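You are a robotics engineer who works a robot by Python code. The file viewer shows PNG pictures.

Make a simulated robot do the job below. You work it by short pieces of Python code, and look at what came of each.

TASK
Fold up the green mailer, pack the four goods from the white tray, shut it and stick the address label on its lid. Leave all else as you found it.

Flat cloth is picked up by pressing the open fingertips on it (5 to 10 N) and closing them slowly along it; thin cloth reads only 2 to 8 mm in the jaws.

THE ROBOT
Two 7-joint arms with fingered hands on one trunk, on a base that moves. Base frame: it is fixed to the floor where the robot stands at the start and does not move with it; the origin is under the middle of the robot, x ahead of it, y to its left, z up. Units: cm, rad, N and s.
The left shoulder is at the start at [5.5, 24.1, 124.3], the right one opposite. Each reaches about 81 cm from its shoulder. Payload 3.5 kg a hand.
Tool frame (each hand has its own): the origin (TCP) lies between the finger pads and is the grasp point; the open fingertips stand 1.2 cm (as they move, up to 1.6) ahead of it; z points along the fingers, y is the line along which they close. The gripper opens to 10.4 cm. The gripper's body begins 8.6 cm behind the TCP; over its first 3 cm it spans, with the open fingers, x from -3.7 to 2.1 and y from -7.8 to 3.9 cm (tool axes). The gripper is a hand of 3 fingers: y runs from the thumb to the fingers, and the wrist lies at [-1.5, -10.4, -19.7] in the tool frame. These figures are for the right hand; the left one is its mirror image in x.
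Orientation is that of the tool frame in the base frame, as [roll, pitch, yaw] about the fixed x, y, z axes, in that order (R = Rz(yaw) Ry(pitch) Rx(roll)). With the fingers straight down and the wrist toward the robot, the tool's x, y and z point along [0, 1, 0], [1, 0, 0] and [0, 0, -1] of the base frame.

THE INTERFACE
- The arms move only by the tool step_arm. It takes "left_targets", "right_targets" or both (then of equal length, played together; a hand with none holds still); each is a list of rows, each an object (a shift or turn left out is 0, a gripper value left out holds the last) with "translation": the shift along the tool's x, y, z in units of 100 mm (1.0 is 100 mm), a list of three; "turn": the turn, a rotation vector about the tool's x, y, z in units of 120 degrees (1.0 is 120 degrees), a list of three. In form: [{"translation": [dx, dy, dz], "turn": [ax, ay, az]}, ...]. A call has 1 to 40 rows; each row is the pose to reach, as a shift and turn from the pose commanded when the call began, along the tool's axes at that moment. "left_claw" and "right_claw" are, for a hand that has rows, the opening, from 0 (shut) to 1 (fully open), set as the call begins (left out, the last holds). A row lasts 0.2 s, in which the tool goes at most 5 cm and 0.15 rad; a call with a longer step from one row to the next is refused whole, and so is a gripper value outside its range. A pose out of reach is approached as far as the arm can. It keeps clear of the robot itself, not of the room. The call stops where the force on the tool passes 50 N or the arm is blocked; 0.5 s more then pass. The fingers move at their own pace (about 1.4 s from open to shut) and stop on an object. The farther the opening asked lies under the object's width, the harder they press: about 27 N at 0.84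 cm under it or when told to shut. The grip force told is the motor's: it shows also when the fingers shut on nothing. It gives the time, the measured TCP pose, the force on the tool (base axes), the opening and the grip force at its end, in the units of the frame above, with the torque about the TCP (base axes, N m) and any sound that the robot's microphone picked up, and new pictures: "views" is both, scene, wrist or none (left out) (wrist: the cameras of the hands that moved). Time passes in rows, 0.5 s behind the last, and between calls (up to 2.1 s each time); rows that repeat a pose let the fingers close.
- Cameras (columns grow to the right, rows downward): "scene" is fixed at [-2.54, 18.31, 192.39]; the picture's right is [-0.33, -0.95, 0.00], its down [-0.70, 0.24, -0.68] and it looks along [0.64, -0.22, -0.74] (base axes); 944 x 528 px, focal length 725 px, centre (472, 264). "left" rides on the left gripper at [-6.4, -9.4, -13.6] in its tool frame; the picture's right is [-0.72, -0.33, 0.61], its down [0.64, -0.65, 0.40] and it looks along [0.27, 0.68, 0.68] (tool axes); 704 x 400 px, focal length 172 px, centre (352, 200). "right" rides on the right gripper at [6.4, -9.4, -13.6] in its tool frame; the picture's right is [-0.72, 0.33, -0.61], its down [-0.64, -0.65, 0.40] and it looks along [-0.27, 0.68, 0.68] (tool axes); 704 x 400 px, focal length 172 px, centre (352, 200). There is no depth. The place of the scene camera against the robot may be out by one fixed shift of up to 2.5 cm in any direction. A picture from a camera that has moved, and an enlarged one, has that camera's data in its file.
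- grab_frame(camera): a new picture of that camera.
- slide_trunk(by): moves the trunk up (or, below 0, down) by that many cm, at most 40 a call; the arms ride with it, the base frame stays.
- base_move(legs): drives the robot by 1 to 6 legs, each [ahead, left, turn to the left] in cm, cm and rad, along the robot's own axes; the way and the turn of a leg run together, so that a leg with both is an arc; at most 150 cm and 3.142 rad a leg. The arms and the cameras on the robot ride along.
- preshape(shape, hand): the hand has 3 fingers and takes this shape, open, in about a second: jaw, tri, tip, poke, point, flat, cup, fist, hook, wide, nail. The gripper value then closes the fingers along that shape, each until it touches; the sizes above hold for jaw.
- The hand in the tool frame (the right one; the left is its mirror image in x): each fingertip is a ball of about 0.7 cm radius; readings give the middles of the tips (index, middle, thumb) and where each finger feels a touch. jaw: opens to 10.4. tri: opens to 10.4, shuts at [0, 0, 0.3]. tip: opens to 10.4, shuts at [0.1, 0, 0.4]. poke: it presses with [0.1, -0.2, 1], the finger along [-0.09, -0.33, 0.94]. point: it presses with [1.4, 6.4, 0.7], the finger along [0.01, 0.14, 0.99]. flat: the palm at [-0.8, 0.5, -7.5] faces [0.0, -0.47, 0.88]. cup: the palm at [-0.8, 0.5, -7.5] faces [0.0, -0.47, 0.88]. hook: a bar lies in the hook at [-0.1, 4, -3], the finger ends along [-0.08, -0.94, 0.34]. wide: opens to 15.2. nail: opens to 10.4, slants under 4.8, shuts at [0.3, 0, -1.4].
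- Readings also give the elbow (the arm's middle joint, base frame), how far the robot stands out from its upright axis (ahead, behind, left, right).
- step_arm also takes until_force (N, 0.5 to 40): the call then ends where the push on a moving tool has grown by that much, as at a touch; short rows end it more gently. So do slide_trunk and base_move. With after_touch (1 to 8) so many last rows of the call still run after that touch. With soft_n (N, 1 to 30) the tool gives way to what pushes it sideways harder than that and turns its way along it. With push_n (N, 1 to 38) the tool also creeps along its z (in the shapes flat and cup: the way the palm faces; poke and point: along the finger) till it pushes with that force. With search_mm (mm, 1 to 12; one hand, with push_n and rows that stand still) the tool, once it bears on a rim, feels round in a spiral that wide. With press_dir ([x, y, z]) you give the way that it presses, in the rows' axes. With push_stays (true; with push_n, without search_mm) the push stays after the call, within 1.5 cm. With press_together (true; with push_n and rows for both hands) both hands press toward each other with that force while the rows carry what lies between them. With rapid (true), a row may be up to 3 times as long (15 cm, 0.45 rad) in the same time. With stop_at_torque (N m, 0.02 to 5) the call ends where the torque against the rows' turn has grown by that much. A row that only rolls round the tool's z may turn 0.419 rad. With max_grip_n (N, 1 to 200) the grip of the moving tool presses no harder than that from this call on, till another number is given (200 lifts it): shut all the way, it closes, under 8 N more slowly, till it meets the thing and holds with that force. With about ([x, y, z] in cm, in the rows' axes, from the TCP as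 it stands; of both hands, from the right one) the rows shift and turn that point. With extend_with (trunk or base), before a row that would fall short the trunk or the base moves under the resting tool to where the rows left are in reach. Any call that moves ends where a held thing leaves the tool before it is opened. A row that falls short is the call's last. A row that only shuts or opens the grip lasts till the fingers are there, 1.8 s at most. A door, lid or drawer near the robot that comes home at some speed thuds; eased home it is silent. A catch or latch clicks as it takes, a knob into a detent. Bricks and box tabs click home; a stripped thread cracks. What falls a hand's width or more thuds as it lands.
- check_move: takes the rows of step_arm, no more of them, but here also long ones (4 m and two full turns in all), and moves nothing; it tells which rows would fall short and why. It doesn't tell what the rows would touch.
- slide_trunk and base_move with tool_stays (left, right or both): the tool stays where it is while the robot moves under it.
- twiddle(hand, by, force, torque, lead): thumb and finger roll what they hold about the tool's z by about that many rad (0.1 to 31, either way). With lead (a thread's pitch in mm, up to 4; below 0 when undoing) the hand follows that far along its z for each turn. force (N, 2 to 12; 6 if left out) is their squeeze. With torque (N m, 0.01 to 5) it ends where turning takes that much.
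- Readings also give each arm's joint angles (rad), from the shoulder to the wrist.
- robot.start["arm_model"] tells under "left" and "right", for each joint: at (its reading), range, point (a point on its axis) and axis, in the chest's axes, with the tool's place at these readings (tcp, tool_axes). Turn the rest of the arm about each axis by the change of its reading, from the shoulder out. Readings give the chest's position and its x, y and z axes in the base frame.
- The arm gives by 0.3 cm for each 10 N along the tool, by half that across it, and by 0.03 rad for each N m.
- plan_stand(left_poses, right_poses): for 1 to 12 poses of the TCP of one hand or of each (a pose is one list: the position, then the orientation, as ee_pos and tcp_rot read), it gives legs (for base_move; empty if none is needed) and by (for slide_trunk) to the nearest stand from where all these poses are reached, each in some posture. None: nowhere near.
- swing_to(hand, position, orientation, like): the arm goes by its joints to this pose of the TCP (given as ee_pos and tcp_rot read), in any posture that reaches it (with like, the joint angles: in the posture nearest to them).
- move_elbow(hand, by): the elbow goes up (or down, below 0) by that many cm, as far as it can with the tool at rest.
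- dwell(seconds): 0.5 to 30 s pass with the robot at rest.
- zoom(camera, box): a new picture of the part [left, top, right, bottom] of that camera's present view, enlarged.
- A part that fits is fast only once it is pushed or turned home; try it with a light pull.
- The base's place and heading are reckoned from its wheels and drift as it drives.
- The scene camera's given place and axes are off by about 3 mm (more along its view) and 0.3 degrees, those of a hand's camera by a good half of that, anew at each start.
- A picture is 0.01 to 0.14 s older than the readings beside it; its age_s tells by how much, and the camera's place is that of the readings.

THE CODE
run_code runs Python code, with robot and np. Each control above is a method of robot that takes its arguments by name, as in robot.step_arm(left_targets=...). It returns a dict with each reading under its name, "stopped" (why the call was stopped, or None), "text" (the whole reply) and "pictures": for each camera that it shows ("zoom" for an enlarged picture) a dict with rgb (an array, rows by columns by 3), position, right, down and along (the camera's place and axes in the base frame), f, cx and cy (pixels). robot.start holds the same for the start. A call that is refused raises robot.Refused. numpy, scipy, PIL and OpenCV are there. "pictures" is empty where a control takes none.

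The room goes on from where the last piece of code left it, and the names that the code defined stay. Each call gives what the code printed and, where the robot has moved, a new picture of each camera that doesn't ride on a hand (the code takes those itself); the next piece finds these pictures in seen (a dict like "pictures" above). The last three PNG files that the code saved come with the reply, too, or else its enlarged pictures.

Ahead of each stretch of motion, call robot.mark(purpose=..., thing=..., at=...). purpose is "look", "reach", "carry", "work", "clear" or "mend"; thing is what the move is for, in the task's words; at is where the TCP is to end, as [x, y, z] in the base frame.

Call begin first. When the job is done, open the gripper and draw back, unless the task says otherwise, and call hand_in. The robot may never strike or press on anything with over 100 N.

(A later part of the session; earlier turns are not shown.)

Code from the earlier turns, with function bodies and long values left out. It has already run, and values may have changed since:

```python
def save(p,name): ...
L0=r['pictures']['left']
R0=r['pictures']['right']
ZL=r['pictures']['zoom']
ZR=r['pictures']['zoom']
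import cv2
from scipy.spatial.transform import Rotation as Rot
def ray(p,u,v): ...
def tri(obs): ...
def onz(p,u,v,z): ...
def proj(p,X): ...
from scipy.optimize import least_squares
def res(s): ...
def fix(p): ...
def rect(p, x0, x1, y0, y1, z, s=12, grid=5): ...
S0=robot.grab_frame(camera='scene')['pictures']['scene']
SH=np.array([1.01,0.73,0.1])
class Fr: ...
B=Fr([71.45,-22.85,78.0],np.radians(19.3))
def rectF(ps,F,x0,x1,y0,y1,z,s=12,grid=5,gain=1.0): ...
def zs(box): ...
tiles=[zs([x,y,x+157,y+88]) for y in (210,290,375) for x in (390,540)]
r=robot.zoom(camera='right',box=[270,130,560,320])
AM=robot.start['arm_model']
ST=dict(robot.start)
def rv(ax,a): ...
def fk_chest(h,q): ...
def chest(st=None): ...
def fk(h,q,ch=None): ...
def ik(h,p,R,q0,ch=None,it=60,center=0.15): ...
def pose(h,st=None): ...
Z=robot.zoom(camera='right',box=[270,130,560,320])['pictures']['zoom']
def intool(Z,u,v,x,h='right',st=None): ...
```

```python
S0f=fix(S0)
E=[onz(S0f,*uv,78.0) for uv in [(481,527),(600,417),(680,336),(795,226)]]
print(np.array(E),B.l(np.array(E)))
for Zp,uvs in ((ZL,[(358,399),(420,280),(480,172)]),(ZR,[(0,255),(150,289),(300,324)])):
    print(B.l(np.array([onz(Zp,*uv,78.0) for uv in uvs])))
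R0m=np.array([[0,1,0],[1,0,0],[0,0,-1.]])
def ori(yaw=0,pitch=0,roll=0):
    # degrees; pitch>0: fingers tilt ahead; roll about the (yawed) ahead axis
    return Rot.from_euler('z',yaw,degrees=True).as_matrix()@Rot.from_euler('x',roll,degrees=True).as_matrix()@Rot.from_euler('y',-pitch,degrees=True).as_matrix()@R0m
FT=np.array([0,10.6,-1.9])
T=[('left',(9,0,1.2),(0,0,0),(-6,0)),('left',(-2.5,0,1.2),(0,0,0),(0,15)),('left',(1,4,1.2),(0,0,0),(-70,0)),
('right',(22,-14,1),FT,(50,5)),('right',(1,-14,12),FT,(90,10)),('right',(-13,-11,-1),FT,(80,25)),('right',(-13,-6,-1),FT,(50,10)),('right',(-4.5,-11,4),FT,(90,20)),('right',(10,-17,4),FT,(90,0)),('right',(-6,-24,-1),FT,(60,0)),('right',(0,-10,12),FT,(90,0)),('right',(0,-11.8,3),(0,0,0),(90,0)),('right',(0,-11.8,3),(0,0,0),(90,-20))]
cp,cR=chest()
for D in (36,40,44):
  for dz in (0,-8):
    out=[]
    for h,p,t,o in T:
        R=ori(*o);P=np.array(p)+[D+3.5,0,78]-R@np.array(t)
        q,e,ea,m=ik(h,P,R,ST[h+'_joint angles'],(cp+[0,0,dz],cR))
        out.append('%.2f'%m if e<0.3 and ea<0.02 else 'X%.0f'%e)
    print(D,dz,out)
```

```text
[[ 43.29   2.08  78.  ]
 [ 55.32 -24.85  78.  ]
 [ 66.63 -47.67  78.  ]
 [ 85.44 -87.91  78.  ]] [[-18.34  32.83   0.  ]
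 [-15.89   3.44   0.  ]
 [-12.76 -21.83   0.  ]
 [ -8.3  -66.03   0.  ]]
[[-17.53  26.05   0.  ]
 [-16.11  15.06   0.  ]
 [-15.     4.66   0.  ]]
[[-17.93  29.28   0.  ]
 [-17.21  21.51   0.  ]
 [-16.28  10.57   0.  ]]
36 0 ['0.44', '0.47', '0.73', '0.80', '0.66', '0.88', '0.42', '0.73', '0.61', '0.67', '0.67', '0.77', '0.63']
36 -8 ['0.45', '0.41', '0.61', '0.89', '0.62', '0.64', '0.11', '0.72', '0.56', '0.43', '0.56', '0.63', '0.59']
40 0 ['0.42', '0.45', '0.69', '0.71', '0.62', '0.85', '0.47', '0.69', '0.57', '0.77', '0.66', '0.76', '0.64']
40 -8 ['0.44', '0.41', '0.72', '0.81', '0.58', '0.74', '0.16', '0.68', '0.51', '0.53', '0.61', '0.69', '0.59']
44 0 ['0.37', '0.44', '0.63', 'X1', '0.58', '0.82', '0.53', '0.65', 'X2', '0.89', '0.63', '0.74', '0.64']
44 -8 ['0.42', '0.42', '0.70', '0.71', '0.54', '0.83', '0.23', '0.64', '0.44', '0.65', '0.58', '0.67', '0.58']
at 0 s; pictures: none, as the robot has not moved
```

```python
th=np.radians(25.1)
tgt=B.o[:2]-54.9*np.array([np.cos(th),np.sin(th)])
x,y,hd=ST['robot x, y, heading']
d=Rot.from_euler('z',-hd).as_matrix()[:2,:2]@(tgt-[x,y]);dt=th-hd
V=np.array([[np.sin(dt),-(1-np.cos(dt))],[1-np.cos(dt),np.sin(dt)]])/dt
leg=list(np.linalg.solve(V,d))+[dt];print(tgt,leg)
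robot.mark(purpose='reach',thing='green mailer',at=[69.0,-23.7,80.0])
r=robot.base_move(legs=[[float(v) for v in leg]]);ST.update(r);print(r['text'])
print({k:v for k,v in r['pictures']['scene'].items() if k!='rgb'})
```

```text
[ 21.73 -46.14] [np.float64(11.48885614155643), np.float64(-50.01820499090703), np.float64(0.4360776422505767)]
t: 3.1
left_ee_pos: [50.49, -16.27, 98.37]
left_tcp_rot: [3.141, 0.0, 2.008]
left_wrist_force: [-0.1, -0.5, 0.8]
left_ft_torque: [0.02, -0.04, 0.01]
left_opening: 10.38
left_grasp_force: 0.1
left_shape: jaw
left_fingertips: [[-0.6, 5.82, 0.24], [1.04, 5.78, 0.42], [-0.02, -5.91, 0.2]]
left_joint angles: [0.246, -0.077, -0.328, 2.475, -0.243, -2.007, 0.154]
left_elbow: [24.66, -21.52, 95.31]
right_ee_pos: [73.89, -46.69, 99.05]
right_tcp_rot: [3.142, 0.001, 2.008]
right_wrist_force: [-0.5, -0.5, 0.7]
right_ft_torque: [-0.01, 0.0, 0.03]
right_opening: 10.36
right_grasp_force: 0.1
right_shape: jaw
right_fingertips: [[0.58, 5.75, 0.36], [-1.07, 5.88, 0.45], [0.04, -5.93, 0.21]]
right_joint angles: [0.473, 0.269, -0.147, 2.21, 0.227, -1.887, 0.29]
right_elbow: [52.47, -66.47, 98.27]
trunk travel left (down, up): [-33.9, 41.5]
robot x, y, heading: [22.04, -46.09, 0.437]
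stands out: [54.4, 24.0, 29.8, 37.6]
chest position: [25.24, -44.09, 124.46]
chest axes: [[0.9017, 0.4212, -0.0981], [-0.4232, 0.906, -0.0004], [0.0887, 0.0419, 0.9952]]
{'position': array([ -2.54,  18.32, 192.39]), 'right': array([-0.33, -0.95,  0.  ]), 'down': array([-0.7 ,  0.24, -0.68]), 'along': array([ 0.64, -0.22, -0.74]), 'f': 725.3, 'cx': 472.0, 'cy': 264.0, 'age_s': 0.032}
at 3 s; pictures: scene
```

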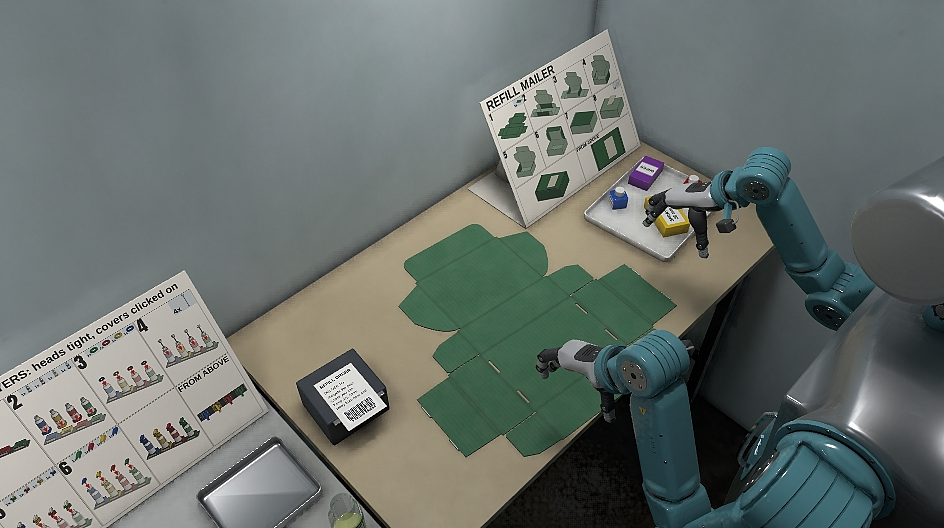

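```python
def grab(c): 
    p=robot.grab_frame(camera=c)['pictures'][c]
    return fix(p) if c=='scene' else p
def zoomW(c,pts,pad=8,base=None):
    base=base or grab(c)
    uv=proj(base,np.array(pts,float));h,w=base['rgb'].shape[:2]
    b=[max(0,uv[:,0].min()-pad),max(0,uv[:,1].min()-pad),min(w,uv[:,0].max()+pad),min(h,uv[:,1].max()+pad)]
    p=robot.zoom(camera=c,box=[int(round(v)) for v in b])['pictures']['zoom']
    return fix(p) if c=='scene' else p
L1=grab('left');R1=grab('right')
save(np.vstack([L1['rgb'],R1['rgb']]),'a.png')
cn=B.w([[x,y,0] for x in(-15,16) for y in(-28,28)])
ZL1=zoomW('left',cn,base=L1);ZR1=zoomW('right',cn,base=R1)
save(rectF([ZL1],B,-20,40,-32,32,0.15,s=16,gain=1.3),'b.png')
save(rectF([ZR1],B,-20,40,-32,32,0.15,s=16,gain=1.3),'c.png')
```

```text
at 3 s; pictures: a.png, b.png, c.png
```

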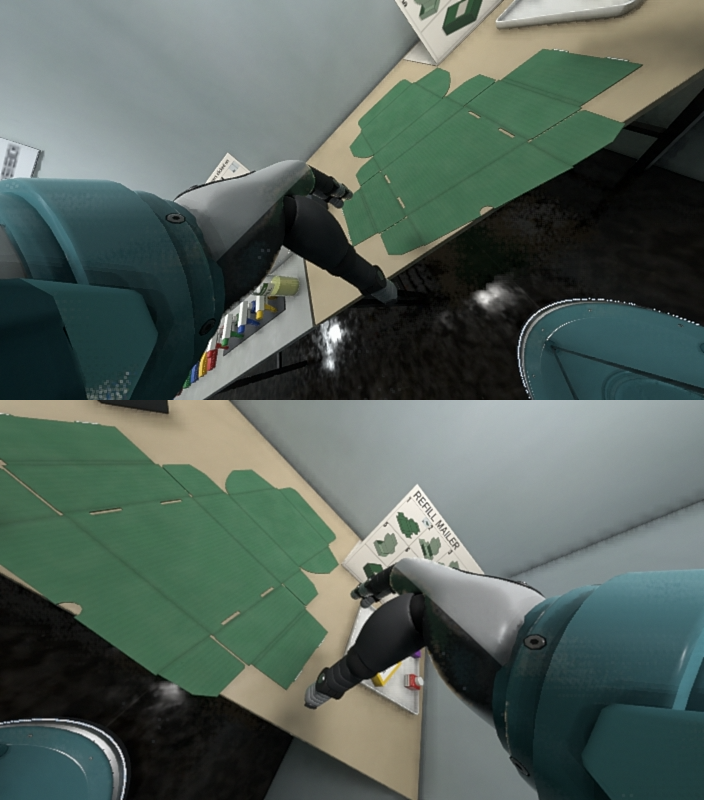

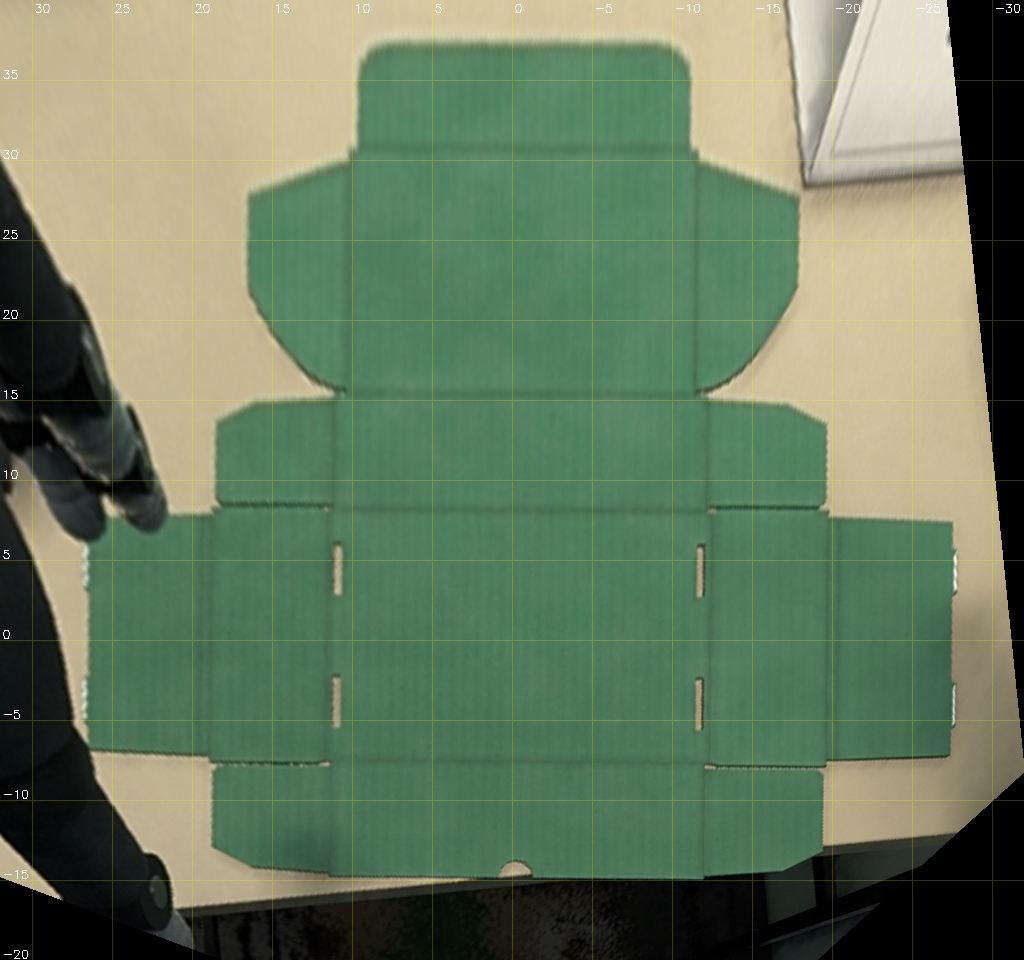

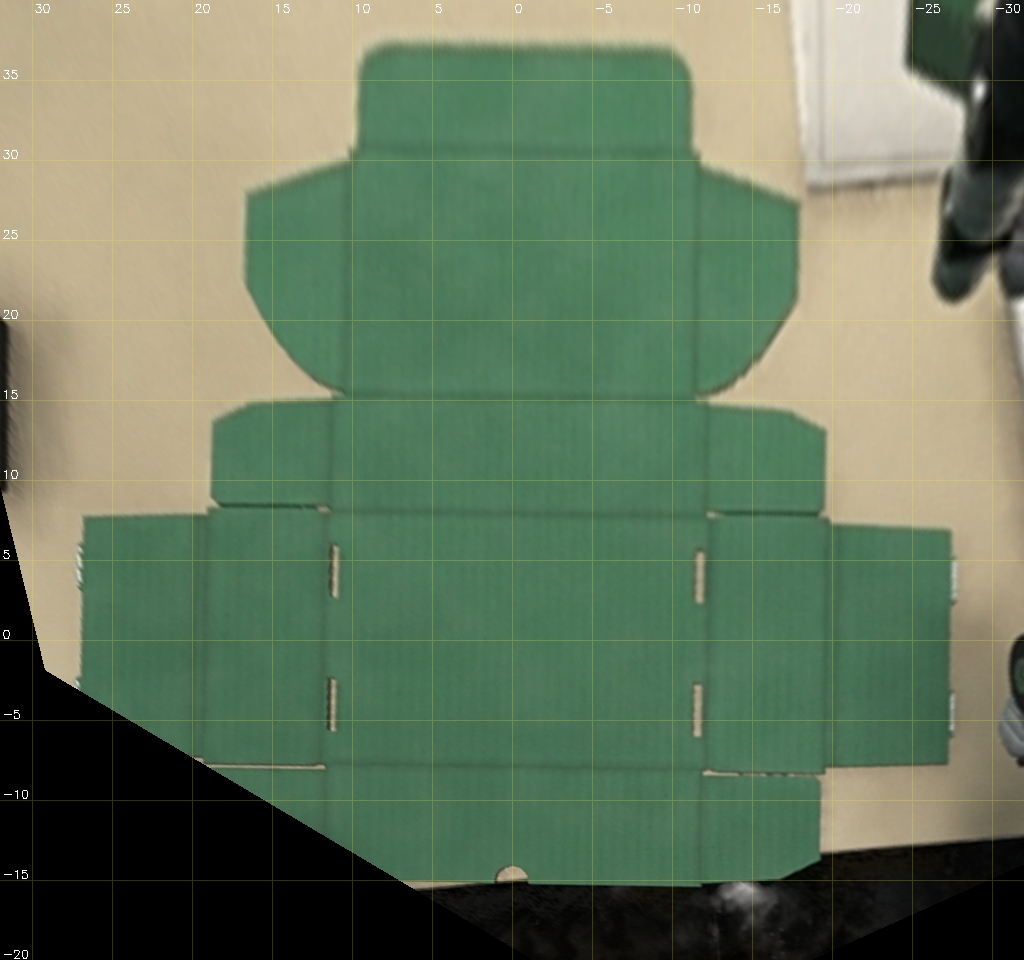

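```python
from matplotlib.path import Path as _P
```

```text
Traceback (most recent call last):
  File "code13", line 1, in <module>
    from matplotlib.path import Path as _P
ModuleNotFoundError: No module named 'matplotlib'
at 3 s; pictures: none, as the robot has not moved
```

```python
def mir(P): return [(x,-y) for x,y in P]
XF=7.95;HW=7.22;XL=XF+HW+0.03;XT=XL+15.4
ear=[(0.25,11.8),(0.25,18.85),(0.7,19.3),(5.4,19.3),(6.7,16.75),(7.0,11.8)]
dust=[(XL+0.25,11.0),(XL+0.5,12.2),(XL+1.35,13.5),(XL+2.7,14.8),(XL+4.4,16.1),(XL+6.6,17.35),(XL+12.5,17.35),(XL+14.7,11.0)]
PAN={ # name:(parent,hinge point,axis,polygon)
'floor':(None,None,None,[(-XF,-12.1),(XF,-12.1),(XF,12.1),(-XF,12.1)]),
'F':('floor',(-XF,0),(0,1),[(-XF,-11.8),(-XF,11.8),(-XF-HW,11.8),(-XF-HW,1.05),(-XF-HW+0.75,0.75),(-XF-HW+1.05,0),(-XF-HW+0.75,-0.75),(-XF-HW,-1.05),(-XF-HW,-11.8)]),
'B':('floor',(XF,0),(0,-1),[(XF,-11.8),(XF,11.8),(XL,11.8),(XL,-11.8)]),
'lid':('B',(XL,0),(0,-1),[(XL,-11),(XL,11),(XT,11),(XT,-11)]),
'tuck':('lid',(XT,0),(0,-1),[(XT,-10.5),(XT,10.5),(XT+4.7,10.5),(XT+6.1,9.9),(XT+6.7,8.5),(XT+6.7,-8.5),(XT+6.1,-9.9),(XT+4.7,-10.5)])}
for s,n in((1,'l'),(-1,'r')):
    m=(lambda P:P) if s>0 else mir
    PAN['eF'+n]=('F',(0,11.8*s),(s,0),m([(-XF-a,b) for a,b in ear]))
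    PAN['eB'+n]=('B',(0,11.8*s),(s,0),m([(XF+a,b) for a,b in ear]))
    PAN['d'+n]=('lid',(0,11.0*s),(s,0),m(dust))
    PAN['o'+n]=('floor',(0,12.1*s),(s,0),m([(-8,12.1),(8,12.1),(8,19.42),(-8,19.42)]))
    PAN['s'+n]=('o'+n,(0,19.42*s),(s,0),m([(-7.7,19.42),(7.7,19.42),(7.7,20.02),(-7.7,20.02)]))
    PAN['i'+n]=('s'+n,(0,20.02*s),(s,0),m([(-7.68,20.02),(7.68,20.02),(7.33,27.2),(-7.33,27.2)]))
def boxT(S):
    R=Rot.from_euler('z',S['a'],degrees=True).as_matrix()@Rot.from_euler('y',-S.get('tilt',0),degrees=True).as_matrix()@Rot.from_euler('x',S.get('roll',0),degrees=True).as_matrix()
    out={'floor':(R,np.array([S['x'],S['y'],S['z']]))}
    for n,(par,hp,ax,poly) in PAN.items():
        if par is None: continue
        Rp,tp=out[par];Ri=rv([*ax,0],np.radians(S.get(n,0)));p=np.array([*hp,0.])
        out[n]=(Rp@Ri,tp+Rp@(p-Ri@p))
    return out
def polys(S):
    Tt=boxT(S);return {n:np.c_[np.array(PAN[n][3]),np.zeros(len(PAN[n][3]))]@Tt[n][0].T+Tt[n][1] for n in PAN}
def overlay(p,S,col=(255,0,255),pts=None,gain=1.0):
    im=np.clip(p['rgb']*gain,0,255).astype(np.uint8).copy()
    for n,P in polys(S).items():
        for a,b in zip(P,np.roll(P,-1,0)):
            if min((a-p['position'])@p['along'],(b-p['position'])@p['along'])<1: continue
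            u=proj(p,np.array([a,b]))-0.5
            cv2.line(im,tuple(np.int32(u[0]*16)),tuple(np.int32(u[1]*16)),col,1,cv2.LINE_AA,4)
    if pts is not None:
        for u in proj(p,np.array(pts)): cv2.circle(im,tuple(np.int32(u)),3,(255,0,0),-1)
    return im
def inpoly(q,poly):
    poly=np.array(poly);x,y=q[:,0],q[:,1];c=np.zeros(len(q),bool)
    for (x1,y1),(x2,y2) in zip(poly,np.roll(poly,-1,0)):
        c^=((y1>y)!=(y2>y))&(x<(x2-x1)*(y-y1)/(y2-y1+1e-12)+x1)
    return c
def hits(S,o,D,Tt=None):
    Tt=Tt or boxT(S);best=np.full(len(D),np.inf)
    for n,(R,t) in Tt.items():
        ol=R.T@(o-t);dl=D@R;k=-ol[2]/(dl[:,2]+1e-12);q=ol+dl*k[:,None]
        m=(k>0)&inpoly(q,PAN[n][3]);best=np.where(m&(k<best),k,best)
    return best
SAMP=[]
for n in PAN:
    P=np.array(PAN[n][3]);
    for a,b in zip(P,np.roll(P,-1,0)):
        L=np.linalg.norm(b-a);k=max(1,int(L/0.6))
        for i in range(k): SAMP.append((n,a+(b-a)*(i+.5)/k,(b-a)/L))
SN=np.array([s[0] for s in SAMP]);SP=np.array([[*s[1],0] for s in SAMP]);SD=np.array([[*s[2],0] for s in SAMP])
def sampW(S):
    Tt=boxT(S);P=np.zeros_like(SP);D=P.copy()
    for n,(R,t) in Tt.items():
        m=SN==n;P[m]=SP[m]@R.T+t;D[m]=SD[m]@R.T
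    return P,D
from scipy.ndimage import map_coordinates,gaussian_filter
def greenness(p):
    a=p['rgb'].astype(float)+6;g=(a[...,1]-np.maximum(a[...,0],a[...,2]*1.08))/a.sum(-1)
    return gaussian_filter(np.clip(g/0.06,-0.2,1),0.8)
def raysD(p,uv): return p['along']+np.outer((uv[:,0]-p['cx'])/p['f'],p['right'])+np.outer((uv[:,1]-p['cy'])/p['f'],p['down'])
def fitbox(S,pics,keys,rng=(1.5,0.8,0.4,0.3),verbose=True):
    S=dict(S);G=[greenness(p) for p in pics]
    for rg in rng:
        P,D=sampW(S);obs=[]
        for p,g in zip(pics,G):
            z=(P-p['position'])@p['along'];uv=proj(p,P);t=proj(p,P+D*0.1)-uv;t/=np.linalg.norm(t,axis=1)[:,None]+1e-9;nn=np.c_[-t[:,1],t[:,0]]
            sc=p['f']/np.maximum(z,1)
            h1=np.isfinite(hits(S,p['position'],raysD(p,uv+nn*(0.3*sc)[:,None])));h2=np.isfinite(hits(S,p['position'],raysD(p,uv-nn*(0.3*sc)[:,None])))
            nn=np.where(h1[:,None],-nn,nn)
            H,W=g.shape;ok=(h1!=h2)&(z>3)&(uv[:,0]>3)&(uv[:,0]<W-3)&(uv[:,1]>3)&(uv[:,1]<H-3)
            ok&=hits(S,p['position'],raysD(p,uv-nn*(0.05*sc)[:,None]))>z-1.0
            I=[];U=[]
            for i in np.where(ok)[0]:
                s=np.arange(-rg*sc[i]-2,rg*sc[i]+2,0.5);q=uv[i]+np.outer(s,nn[i])
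                v=map_coordinates(g,[q[:,1]-.5,q[:,0]-.5],order=1,mode='nearest')
                c=np.where((v[:-1]>=0.45)&(v[1:]<0.45))[0]
                if len(c): c=c[np.argmin(abs(s[c]))];I.append(i);U.append(q[c])
            if I: I=np.array(I);obs.append((p,I,np.array(U),nn[I],sc[I]))
        x0=np.array([S.get(k,0) for k in keys],float)
        def res(x):
            P,_=sampW({**S,**dict(zip(keys,x))})
            return np.concatenate([((proj(p,P[I])-U)*nn).sum(1)/sc for p,I,U,nn,sc in obs]+[(x-x0)*0.003])
        o=least_squares(res,x0,loss='cauchy',f_scale=rg/4);S.update(zip(keys,map(float,o.x)))
    if verbose: print({k:round(S[k],2) for k in keys},'n',[len(o_[1]) for o_ in obs],'med',np.median(abs(o.fun)).round(3))
    return S
BS=dict(x=71.5,y=-22.9,z=78.15,a=19.3)
Sz=zs([380,200,700,470])
s0=fitbox(BS,[Sz],['x','y','a']);fitbox(BS,[Sz],['x','y','a','z'])
for pp in ([ZL1],[ZR1],[ZL1,ZR1]): s1=fitbox(BS,pp,['x','y','a','z'])
save(np.vstack([overlay(ZL1,s1),overlay(ZR1,s1)]),'a.png');save(overlay(Sz,s0),'b.png')
```

```text
{'x': 71.52, 'y': -22.82, 'a': 19.28} n [305] med 0.027
{'x': 71.52, 'y': -22.82, 'a': 19.28, 'z': 78.15} n [305] med 0.026
{'x': 72.05, 'y': -23.2, 'a': 18.87, 'z': 77.88} n [341] med 0.045
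{'x': 71.54, 'y': -22.97, 'a': 18.43, 'z': 77.99} n [292] med 0.048
{'x': 71.59, 'y': -23.08, 'a': 18.53, 'z': 78.06} n [337, 290] med 0.122
at 3 s; pictures: a.png, b.png
```

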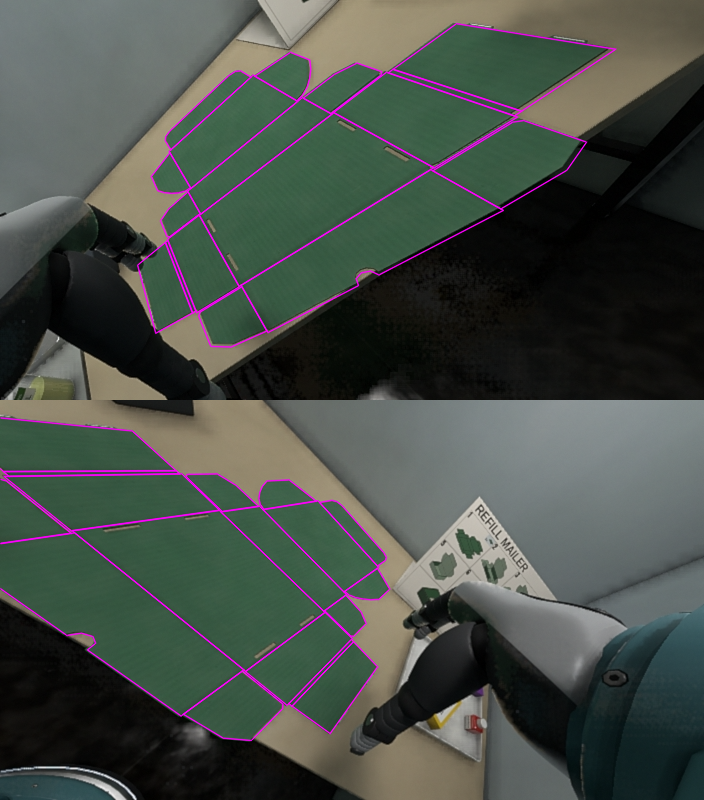

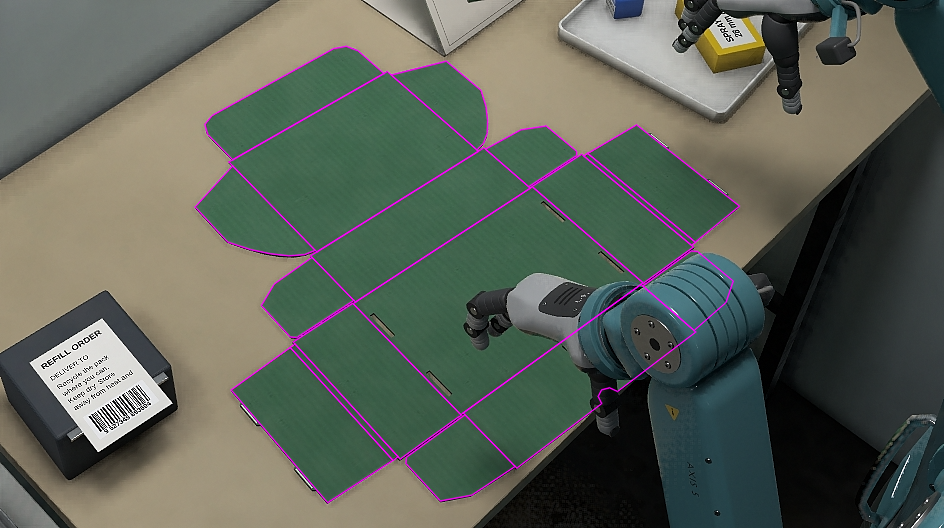

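```python
BS=dict(x=71.75,y=-23.08,z=77.95,a=18.65)
_dR=Rot.from_euler('z',18.65-19.28,degrees=True).as_matrix();_a=np.array([71.52,-22.82,78.15]);_b=np.array([71.75,-23.08,77.95])
CAL=[_dR,_b+_dR@(SH-_a)]
def fix(p):
    q=dict(p);q['position']=CAL[0]@np.array(p['position'])+CAL[1]
    for k in('right','down','along'):q[k]=CAL[0]@np.array(p[k])
    return q
ta=np.radians(24.45)
T=Fr([71.75-14.92*np.cos(ta),-23.08-14.92*np.sin(ta),77.8],ta)
CMD={h:pose(h) for h in('left','right')}
def W(F,p,o,tp=(0,0,0)):
    R=F.R@(ori(*o) if len(np.shape(o))==1 else o);return (F.w(p)-R@np.array(tp,float),R)
def slerp(Ra,Rb,s): return Ra@Rot.from_rotvec(Rot.from_matrix(Ra.T@Rb).as_rotvec()*s).as_matrix()
def dense(start,wps,v=3.5,w=0.12,tp=(0,0,0),sm=0.7):
    tp=np.array(tp,float);K=[start]+[k[:2] for k in wps];ts=[0]
    for a,b,k in zip(K,K[1:],wps):
        vv=k[2] if len(k)>2 else v
        ts.append(ts[-1]+max(np.linalg.norm(b[0]+b[1]@tp-a[0]-a[1]@tp)/vv,np.linalg.norm(b[0]-a[0])/4.3,Rot.from_matrix(a[1].T@b[1]).magnitude()/w,1e-3))
    tt=np.linspace(0,ts[-1],max(8,int(ts[-1]*10)+1));P=[];Q=[]
    for t in tt:
        i=min(np.searchsorted(ts,t,'right')-1,len(K)-2);s=(t-ts[i])/(ts[i+1]-ts[i])
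        P.append((1-s)*(K[i][0]+K[i][1]@tp)+s*(K[i+1][0]+K[i+1][1]@tp));q=Rot.from_matrix(slerp(K[i][1],K[i+1][1],s)).as_quat()
        Q.append(q if not Q or q@Q[-1]>0 else -q)
    A=np.c_[P,Q];n=int(sm*10)
    if n>0:
        A=np.vstack([np.repeat(A[:1],2*n,0),A,np.repeat(A[-1:],2*n,0)]);k=np.hanning(2*n+1);k/=k.sum()
        A=np.stack([np.convolve(A[:,j],k,'valid') for j in range(7)],1)
    return A,tp
def resample(At,n):
    A,tp=At;s=np.linspace(0,len(A)-1,n+1)[1:];X=np.stack([np.interp(s,np.arange(len(A)),A[:,j]) for j in range(7)],1)
    Rs=Rot.from_quat(X[:,3:]).as_matrix();return [(x[:3]-R@tp,R) for x,R in zip(X,Rs)]
def torows(h,ps):
    p0,R0=CMD[h];return [dict(translation=(R0.T@(p-p0)/10).tolist(),turn=(Rot.from_matrix(R0.T@R).as_rotvec()/np.radians(120)).tolist()) for p,R in ps]
def brief(r,F=None):
    F=F or T
    print('t',r['t'],'stopped:',r['stopped'])
    for h in('left','right'):
        if h+'_ee_pos' not in r: continue
        p,R=pose(h,r)
        print(h,'tcp',F.l(p),'err',F.R.T@(p-CMD[h][0]),'rot %.3f'%Rot.from_matrix(R.T@CMD[h][1]).magnitude(),'F',F.R.T@np.array(r[h+'_wrist_force']),'open',r[h+'_opening'],'grip',r[h+'_grasp_force'],'q',r[h+'_joint angles'])
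        print('   tips',F.l(np.array(r[h+'_fingertips'])@R.T+p).round(2).tolist())
    for l in r['text'].split('\n'):
        k=l.split(':')[0]
        if k not in robot.start and l.strip(): print('  >',l)
def plan(left=None,right=None,v=3.5,w=0.12,tpl=(0,0,0),tpr=(0,0,0),sm=0.7,hold=0):
    D={h:dense(CMD[h],k,v,w,tp,sm) for h,k,tp in(('left',left,tpl),('right',right,tpr)) if k}
    n=max(int(np.ceil((len(d[0])-1)/10)) for d in D.values())
    return {h:(lambda L:L+[L[-1]]*hold)(resample(d,n)) for h,d in D.items()}
def check(PS):
    r=robot.check_move(**{h+'_targets':torows(h,ps) for h,ps in PS.items()});print('check:',r['text'][:600]);return r
LOG=[]
def run(PS,quiet=False,**kw):
    n=len(next(iter(PS.values())))
    for i in range(0,n,40):
        part={h:ps[i:i+40] for h,ps in PS.items()}
        r=robot.step_arm(**{h+'_targets':torows(h,ps) for h,ps in part.items()},**kw);ST.update(r);LOG.append(r)
        for h,ps in part.items():
            CMD[h]=ps[-1]
            if r['stopped'] or 'push_n' in kw or 'soft_n' in kw:
                p,R=pose(h);f=R.T@np.array(r[h+'_wrist_force']);f=f*(np.linalg.norm(f)>2)
                CMD[h]=(p-R@(f*[0.015,0.015,0.03]),R)
        if r['stopped']: break
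    if not quiet: brief(r)
    return r
def go(left=None,right=None,v=3.5,w=0.12,tpl=(0,0,0),tpr=(0,0,0),sm=0.7,hold=0,**kw): return run(plan(left,right,v,w,tpl,tpr,sm,hold),**kw)
def mark(pu,th,p): robot.mark(purpose=pu,thing=th,at=[round(float(v),1) for v in p])
def shape(h,s):
    r=robot.preshape(shape=s,hand=h);ST.update(r);print(s,r[h+'_fingertips'],r[h+'_opening']);return r
def BF(S=None):
    S=S or BS;return Fr([S['x'],S['y'],T.o[2]],np.radians(S['a']))
B=BF()
L=W(B,(-2.5,0,3.4),(0,0))
mark('reach','green mailer',L[0])
shape('right','flat')
ft=np.array(ST['right_fingertips']);FTR=ft[:2].mean(0);print(FTR)
PS=plan(left=[L],right=[W(T,(22,-24,8),(65,5),FTR)],tpr=FTR)
check(PS)
Z=robot.zoom(camera='right',box=[250,60,580,320])['pictures']['zoom'];save(Z,'a.png')
save(zs([610,150,760,270]),'b.png')
```

```text
flat [[1.12, 9.37, -2.12], [-1.15, 10.09, -1.35], [4.68, 5.23, -4.46]] 0.0
[-0.01  9.73 -1.74]
check: every row is in reach
left fingertips at the last pose, as now bent (base frame): [[75.1, -22.6, 80.8], [74.6, -21.0, 80.7], [63.8, -25.8, 81.0]]
right fingertips at the last pose, as now bent (base frame): [[87.2, -42.3, 86.2], [89.4, -41.6, 85.6], [83.5, -46.7, 88.2]]
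at 4 s; pictures: scene, a.png, b.png
```

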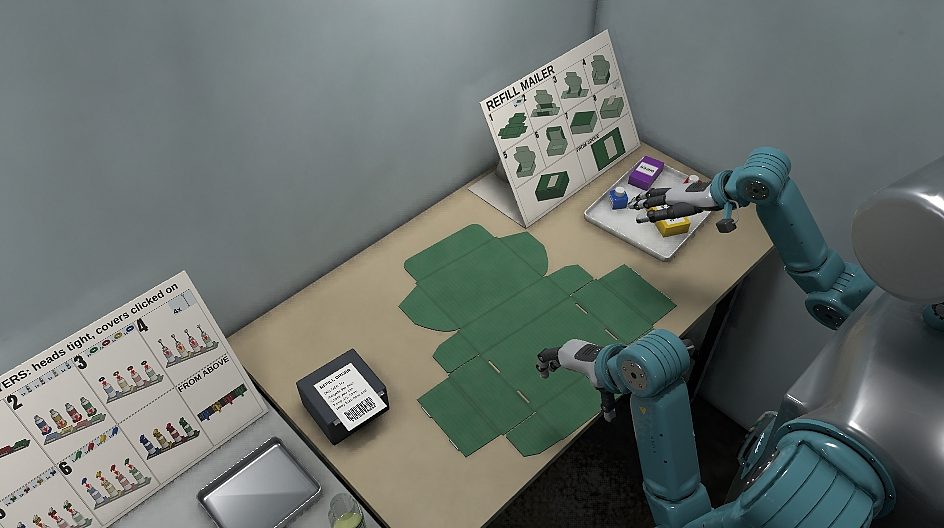

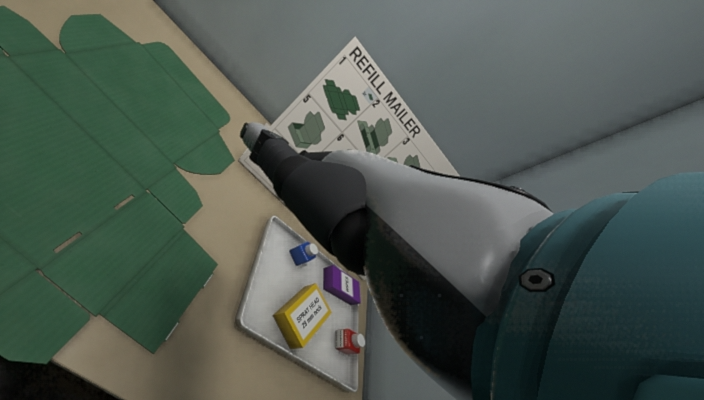

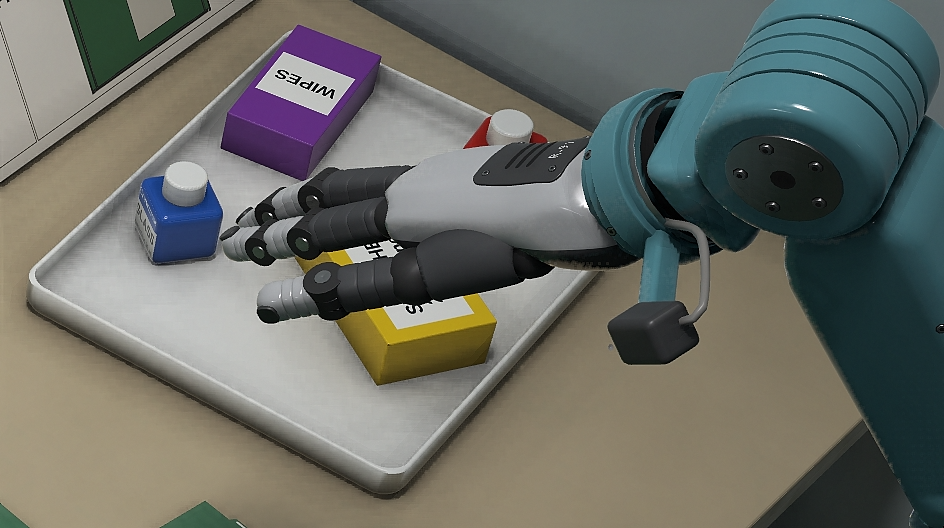

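```python
MT=np.array([-1.15,10.09,-1.35])
PS=plan(left=[L],right=[W(T,(22,-24,8),(65,10),MT)],tpr=MT)
r=run(PS,left_claw=0.635)
print(r['left_fingertips'])
```

```text
t 6.8 stopped: None
left tcp [12.45  0.34  3.34] err [ 0.02  0.09 -0.06] rot 0.005 F [ 0.06 -0.36 -0.9 ] open 6.66 grip 0.0 q [0.635, 0.026, -0.866, 1.381, -0.023, -1.239, 0.782]
   tips [[16.36, -0.66, 2.97], [16.62, 1.01, 3.0], [8.37, 0.77, 3.02]]
right tcp [ 17.03 -32.51   5.05] err [ 0.18 -0.2   0.13] rot 0.002 F [-0.26 -0.1  -0.4 ] open 0.0 grip 0.0 q [0.843, 0.452, -0.091, 0.672, 1.222, -1.386, -1.557]
   tips [[19.79, -24.11, 8.72], [22.19, -23.81, 8.85], [15.41, -26.56, 10.69]]
  > left joints allow a turn about the tool's z of: [1.745, -0.698]
  > right joints allow a turn about the tool's z of: [3.316, -0.175]
[[-0.61, 3.99, 0.39], [1.08, 4.08, 0.36], [0.02, -4.1, 0.3]]
at 7 s; pictures: scene
```

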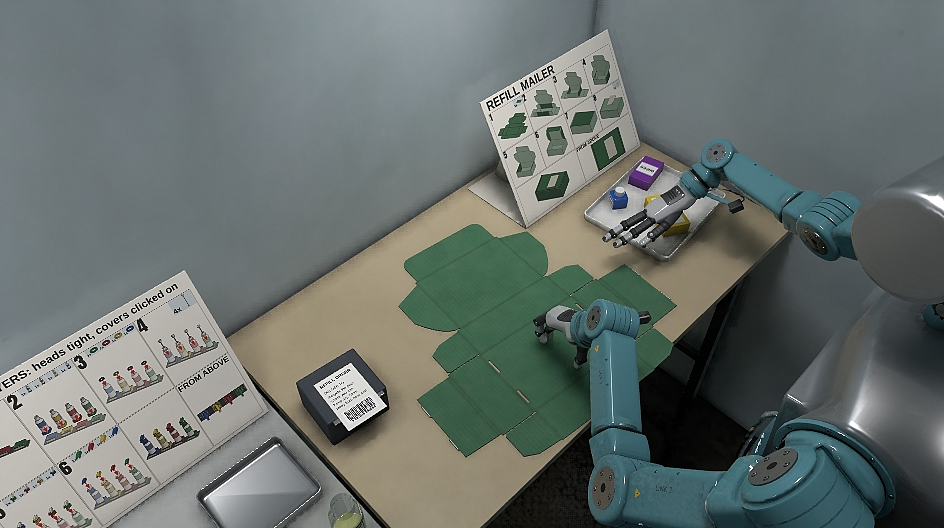

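```python
print(ST['right_fingertips'])
L=W(B,(-2.5,0,0.6),(0,0))
mark('reach','green mailer',L[0])
r=go(left=[L],v=0.35,until_force=6)
print(r['text'])
```

```text
[[1.04, 9.28, -2.08], [-1.01, 10.57, -1.99], [3.98, 5.63, -4.73]]
t 9.0 stopped: stopped in row 8 (left hand): the force on the tool changed by as much as was asked; the commanded pose now lies on the row's line, as far along as the tool got
left tcp [12.39  0.14  1.65] err [0. 0. 0.] rot 0.000 F [ 1.14 -0.63  0.5 ] open 6.65 grip 0.0 q [0.623, 0.017, -0.869, 1.33, -0.042, -1.187, 0.792]
   tips [[16.45, -0.87, 1.3], [16.46, 0.83, 1.31], [8.31, 0.57, 1.33]]
right tcp [ 17.02 -32.5    5.04] err [ 0.16 -0.19  0.12] rot 0.002 F [-0.18  0.08  0.3 ] open 0.0 grip 0.0 q [0.843, 0.452, -0.091, 0.674, 1.22, -1.384, -1.555]
   tips [[19.82, -23.97, 8.7], [22.17, -23.8, 8.84], [15.39, -26.55, 10.68]]
  > left_touch: [-, [0.9, 3.97, 1.2], -]
  > left joints allow a turn about the tool's z of: [1.571, -0.698]
  > stopped in row 8 (left hand): the force on the tool changed by as much as was asked; the commanded pose now lies on the row's line, as far along as the tool got
t: 9.0
left_ee_pos: [69.39, -24.0, 79.45]
left_tcp_rot: [3.137, 0.003, 1.898]
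left_wrist_force: [1.3, -0.1, 0.5]
left_ft_torque: [0.01, -0.03, 0.05]
left_opening: 6.65
left_grasp_force: 0.0
left_shape: jaw
left_fingertips: [[-0.6, 4.14, 0.37], [1.09, 3.98, 0.36], [0.02, -4.1, 0.3]]
left_touch: [-, [0.9, 3.97, 1.2], -]
left_joint angles: [0.623, 0.017, -0.869, 1.33, -0.042, -1.187, 0.792]
left_elbow: [32.81, -16.15, 99.19]
right_ee_pos: [87.11, -51.8, 82.84]
right_tcp_rot: [2.966, -0.001, 3.134]
right_wrist_force: [-0.2, 0.0, 0.3]
right_ft_torque: [-0.01, 0.0, 0.01]
right_opening: 0.0
right_grasp_force: 0.0
right_shape: flat
right_fingertips: [[1.05, 9.42, -2.04], [-1.01, 10.57, -1.99], [3.98, 5.63, -4.73]]
right_joint angles: [0.843, 0.452, -0.091, 0.674, 1.22, -1.384, -1.555]
right_elbow: [61.27, -68.42, 106.22]
left joints allow a turn about the tool's z of: [1.571, -0.698]
trunk travel left (down, up): [-33.9, 41.5]
robot x, y, heading: [22.07, -46.13, 0.437]
stands out: [62.8, 24.0, 30.6, 52.1]
chest position: [25.12, -44.3, 124.67]
chest axes: [[0.9016, 0.4213, -0.0979], [-0.4233, 0.906, 0.0], [0.0887, 0.0415, 0.9952]]
stopped in row 8 (left hand): the force on the tool changed by as much as was asked; the commanded pose now lies on the row's line, as far along as the tool got
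at 9 s; pictures: scene
```

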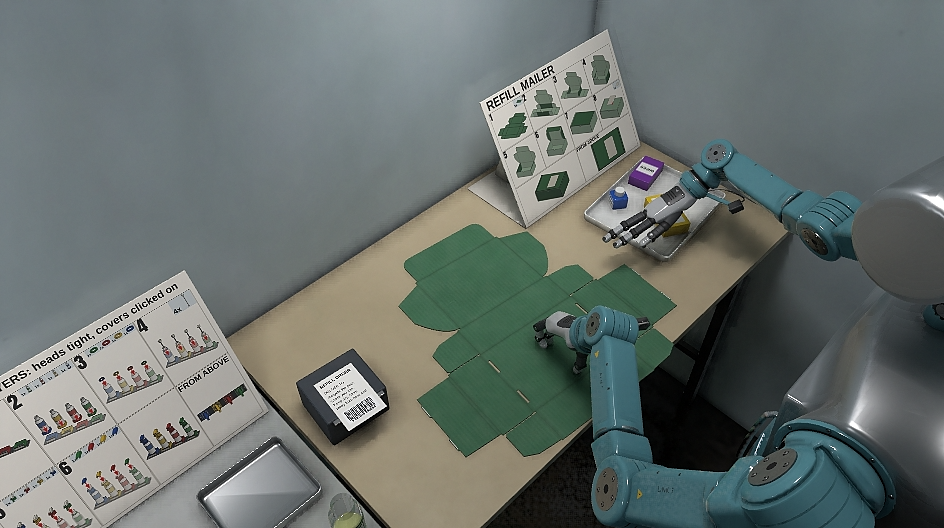

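```python
T.o[2]=78.07;BS['z']=78.22;CAL[1]=CAL[1]+[0,0,0.27];B=BF()
MT=np.array([-1.01,10.57,-1.99])
p,R=CMD['left'];pl=B.l(p);print(pl)
B2=Fr(T.w([3.5,0,0]),T.a)
Lg=(B2.w(pl),B2.R@B.R.T@R)
PS=plan(left=[Lg],v=1.3);PS['left']=[CMD['left']]*3+PS['left']
mark('work','green mailer',Lg[0])
r=run(PS,push_n=10)
def look(S=None,box=((-16,38),(-28,28),(0,8)),cams=('scene','left','right')):
    F=BF(S);cn=F.w([[x,y,z] for x in box[0] for y in box[1] for z in box[2]]);out={}
    for c in cams:
        b=grab(c);z=(cn-b['position'])@b['along']
        out[c]=zoomW(c,cn,base=b) if z.min()>3 else b
    return out
BS.update(x=B2.o[0],y=B2.o[1],a=np.degrees(T.a))
V=look();BS=fitbox(BS,[V['scene']],['x','y','a']);print(T.l([BS['x'],BS['y'],BS['z']]),BS['a']-np.degrees(T.a))
save(overlay(V['scene'],BS),'a.png');save(np.vstack([overlay(V['left'],BS),overlay(V['right'],BS)]),'b.png')
```

```text
[-2.53 -0.12  1.38]
t 12.4 stopped: None
left tcp [1.21 0.06 1.42] err [ 0.06 -0.01  0.26] rot 0.000 F [ 4.19 -0.7   8.8 ] open 4.66 grip 1.4 q [0.342, 0.073, -0.942, 1.724, -0.281, -1.421, 0.948]
   tips [[4.31, -0.53, 1.0], [4.6, 1.13, 1.01], [-1.36, 0.03, 1.16]]
right tcp [ 17.02 -32.52   4.77] err [ 0.16 -0.21  0.12] rot 0.002 F [ 0.44  0.24 -0.2 ] open 0.0 grip 0.0 q [0.843, 0.452, -0.091, 0.672, 1.22, -1.384, -1.555]
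   tips [[19.68, -24.04, 8.64], [22.17, -23.82, 8.57], [15.4, -26.56, 10.41]]
  > left_touch: [[-0.98, 3.29, 1.24], [1.5, 3.28, 1.17], [-0.38, -2.92, 1.21]]
  > left joints allow a turn about the tool's z of: [2.967, -0.349]
{'x': 58.92, 'y': -28.59, 'a': 26.54} n [23] med 0.097
[0.96 0.3  0.15] 2.089695547484613
at 12 s; pictures: scene, a.png, b.png
```

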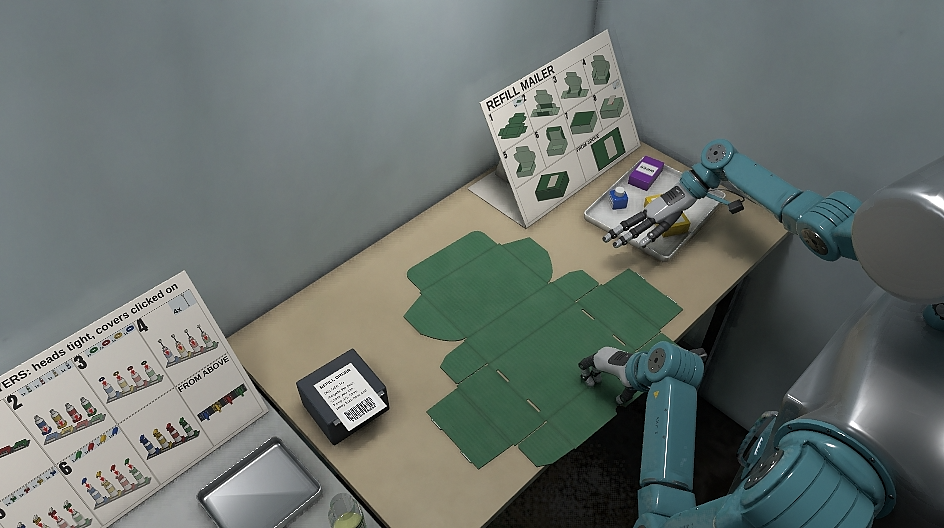

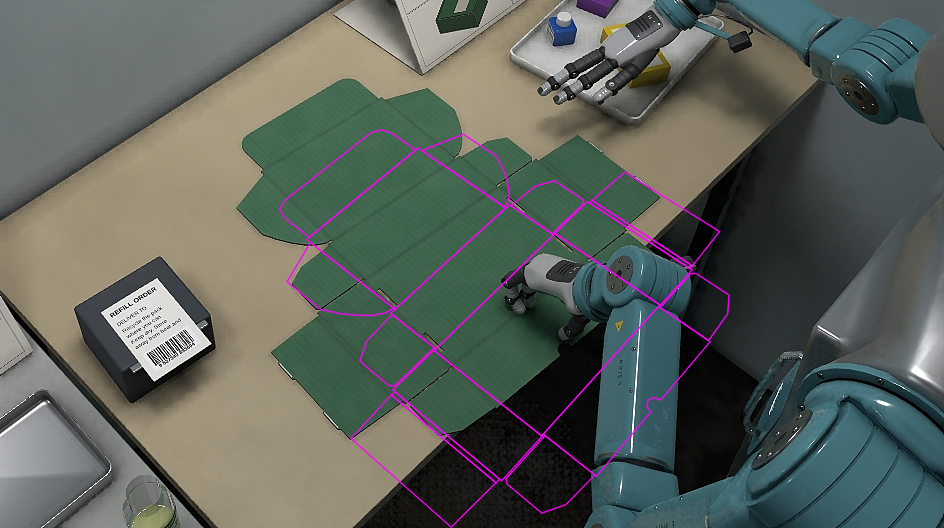

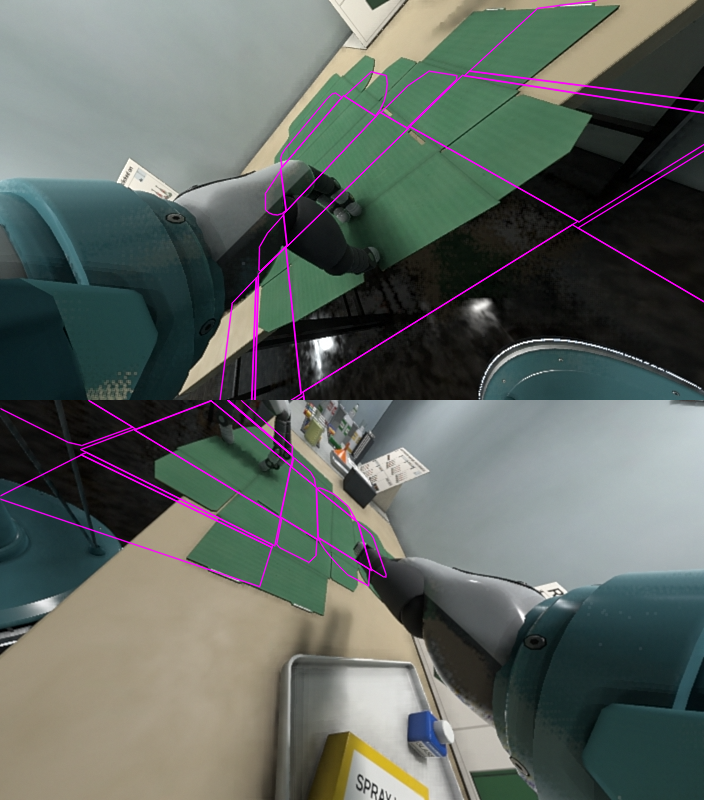

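```python
p=T.w([12,0,0]);BS.update(x=p[0],y=p[1],a=22.5)
BS=fitbox(BS,[V['scene']],['x','y','a'],rng=(3,2,1.5,.8,.4,.3));print(T.l([BS['x'],BS['y'],BS['z']]),BS['a']-np.degrees(T.a))
V=look()
s=fitbox(BS,[V['left']],['x','y','a','z']);s=fitbox(BS,[V['right']],['x','y','a','z'])
s=fitbox(BS,list(V.values()),['x','y','a','z','F','B','lid','tuck','or','ol','ir','il','dr','eFr','eBr'])
save(overlay(V['scene'],BS),'a.png');save(np.vstack([overlay(V['left'],BS),overlay(V['right'],BS)]),'b.png')
Z=robot.zoom(camera='left',box=[300,150,420,290])['pictures']['zoom'];save(Z,'c.png')
```

```text
{'x': 69.57, 'y': -23.85, 'a': 20.36} n [320] med 0.032
[12.61  0.2   0.15] -4.090208850916511
{'x': 69.59, 'y': -24.14, 'a': 20.66, 'z': 77.81} n [254] med 0.048
{'x': 69.31, 'y': -24.18, 'a': 20.31, 'z': 78.27} n [259] med 0.067
{'x': 69.42, 'y': -23.9, 'a': 20.13, 'z': 78.11, 'F': 3.34, 'B': 0.48, 'lid': -0.96, 'tuck': -1.55, 'or': 0.88, 'ol': 0.62, 'ir': -2.06, 'il': -1.31, 'dr': -1.25, 'eFr': -0.54, 'eBr': -0.12} n [315, 243, 261] med 0.101
at 12 s; pictures: a.png, b.png, c.png
```

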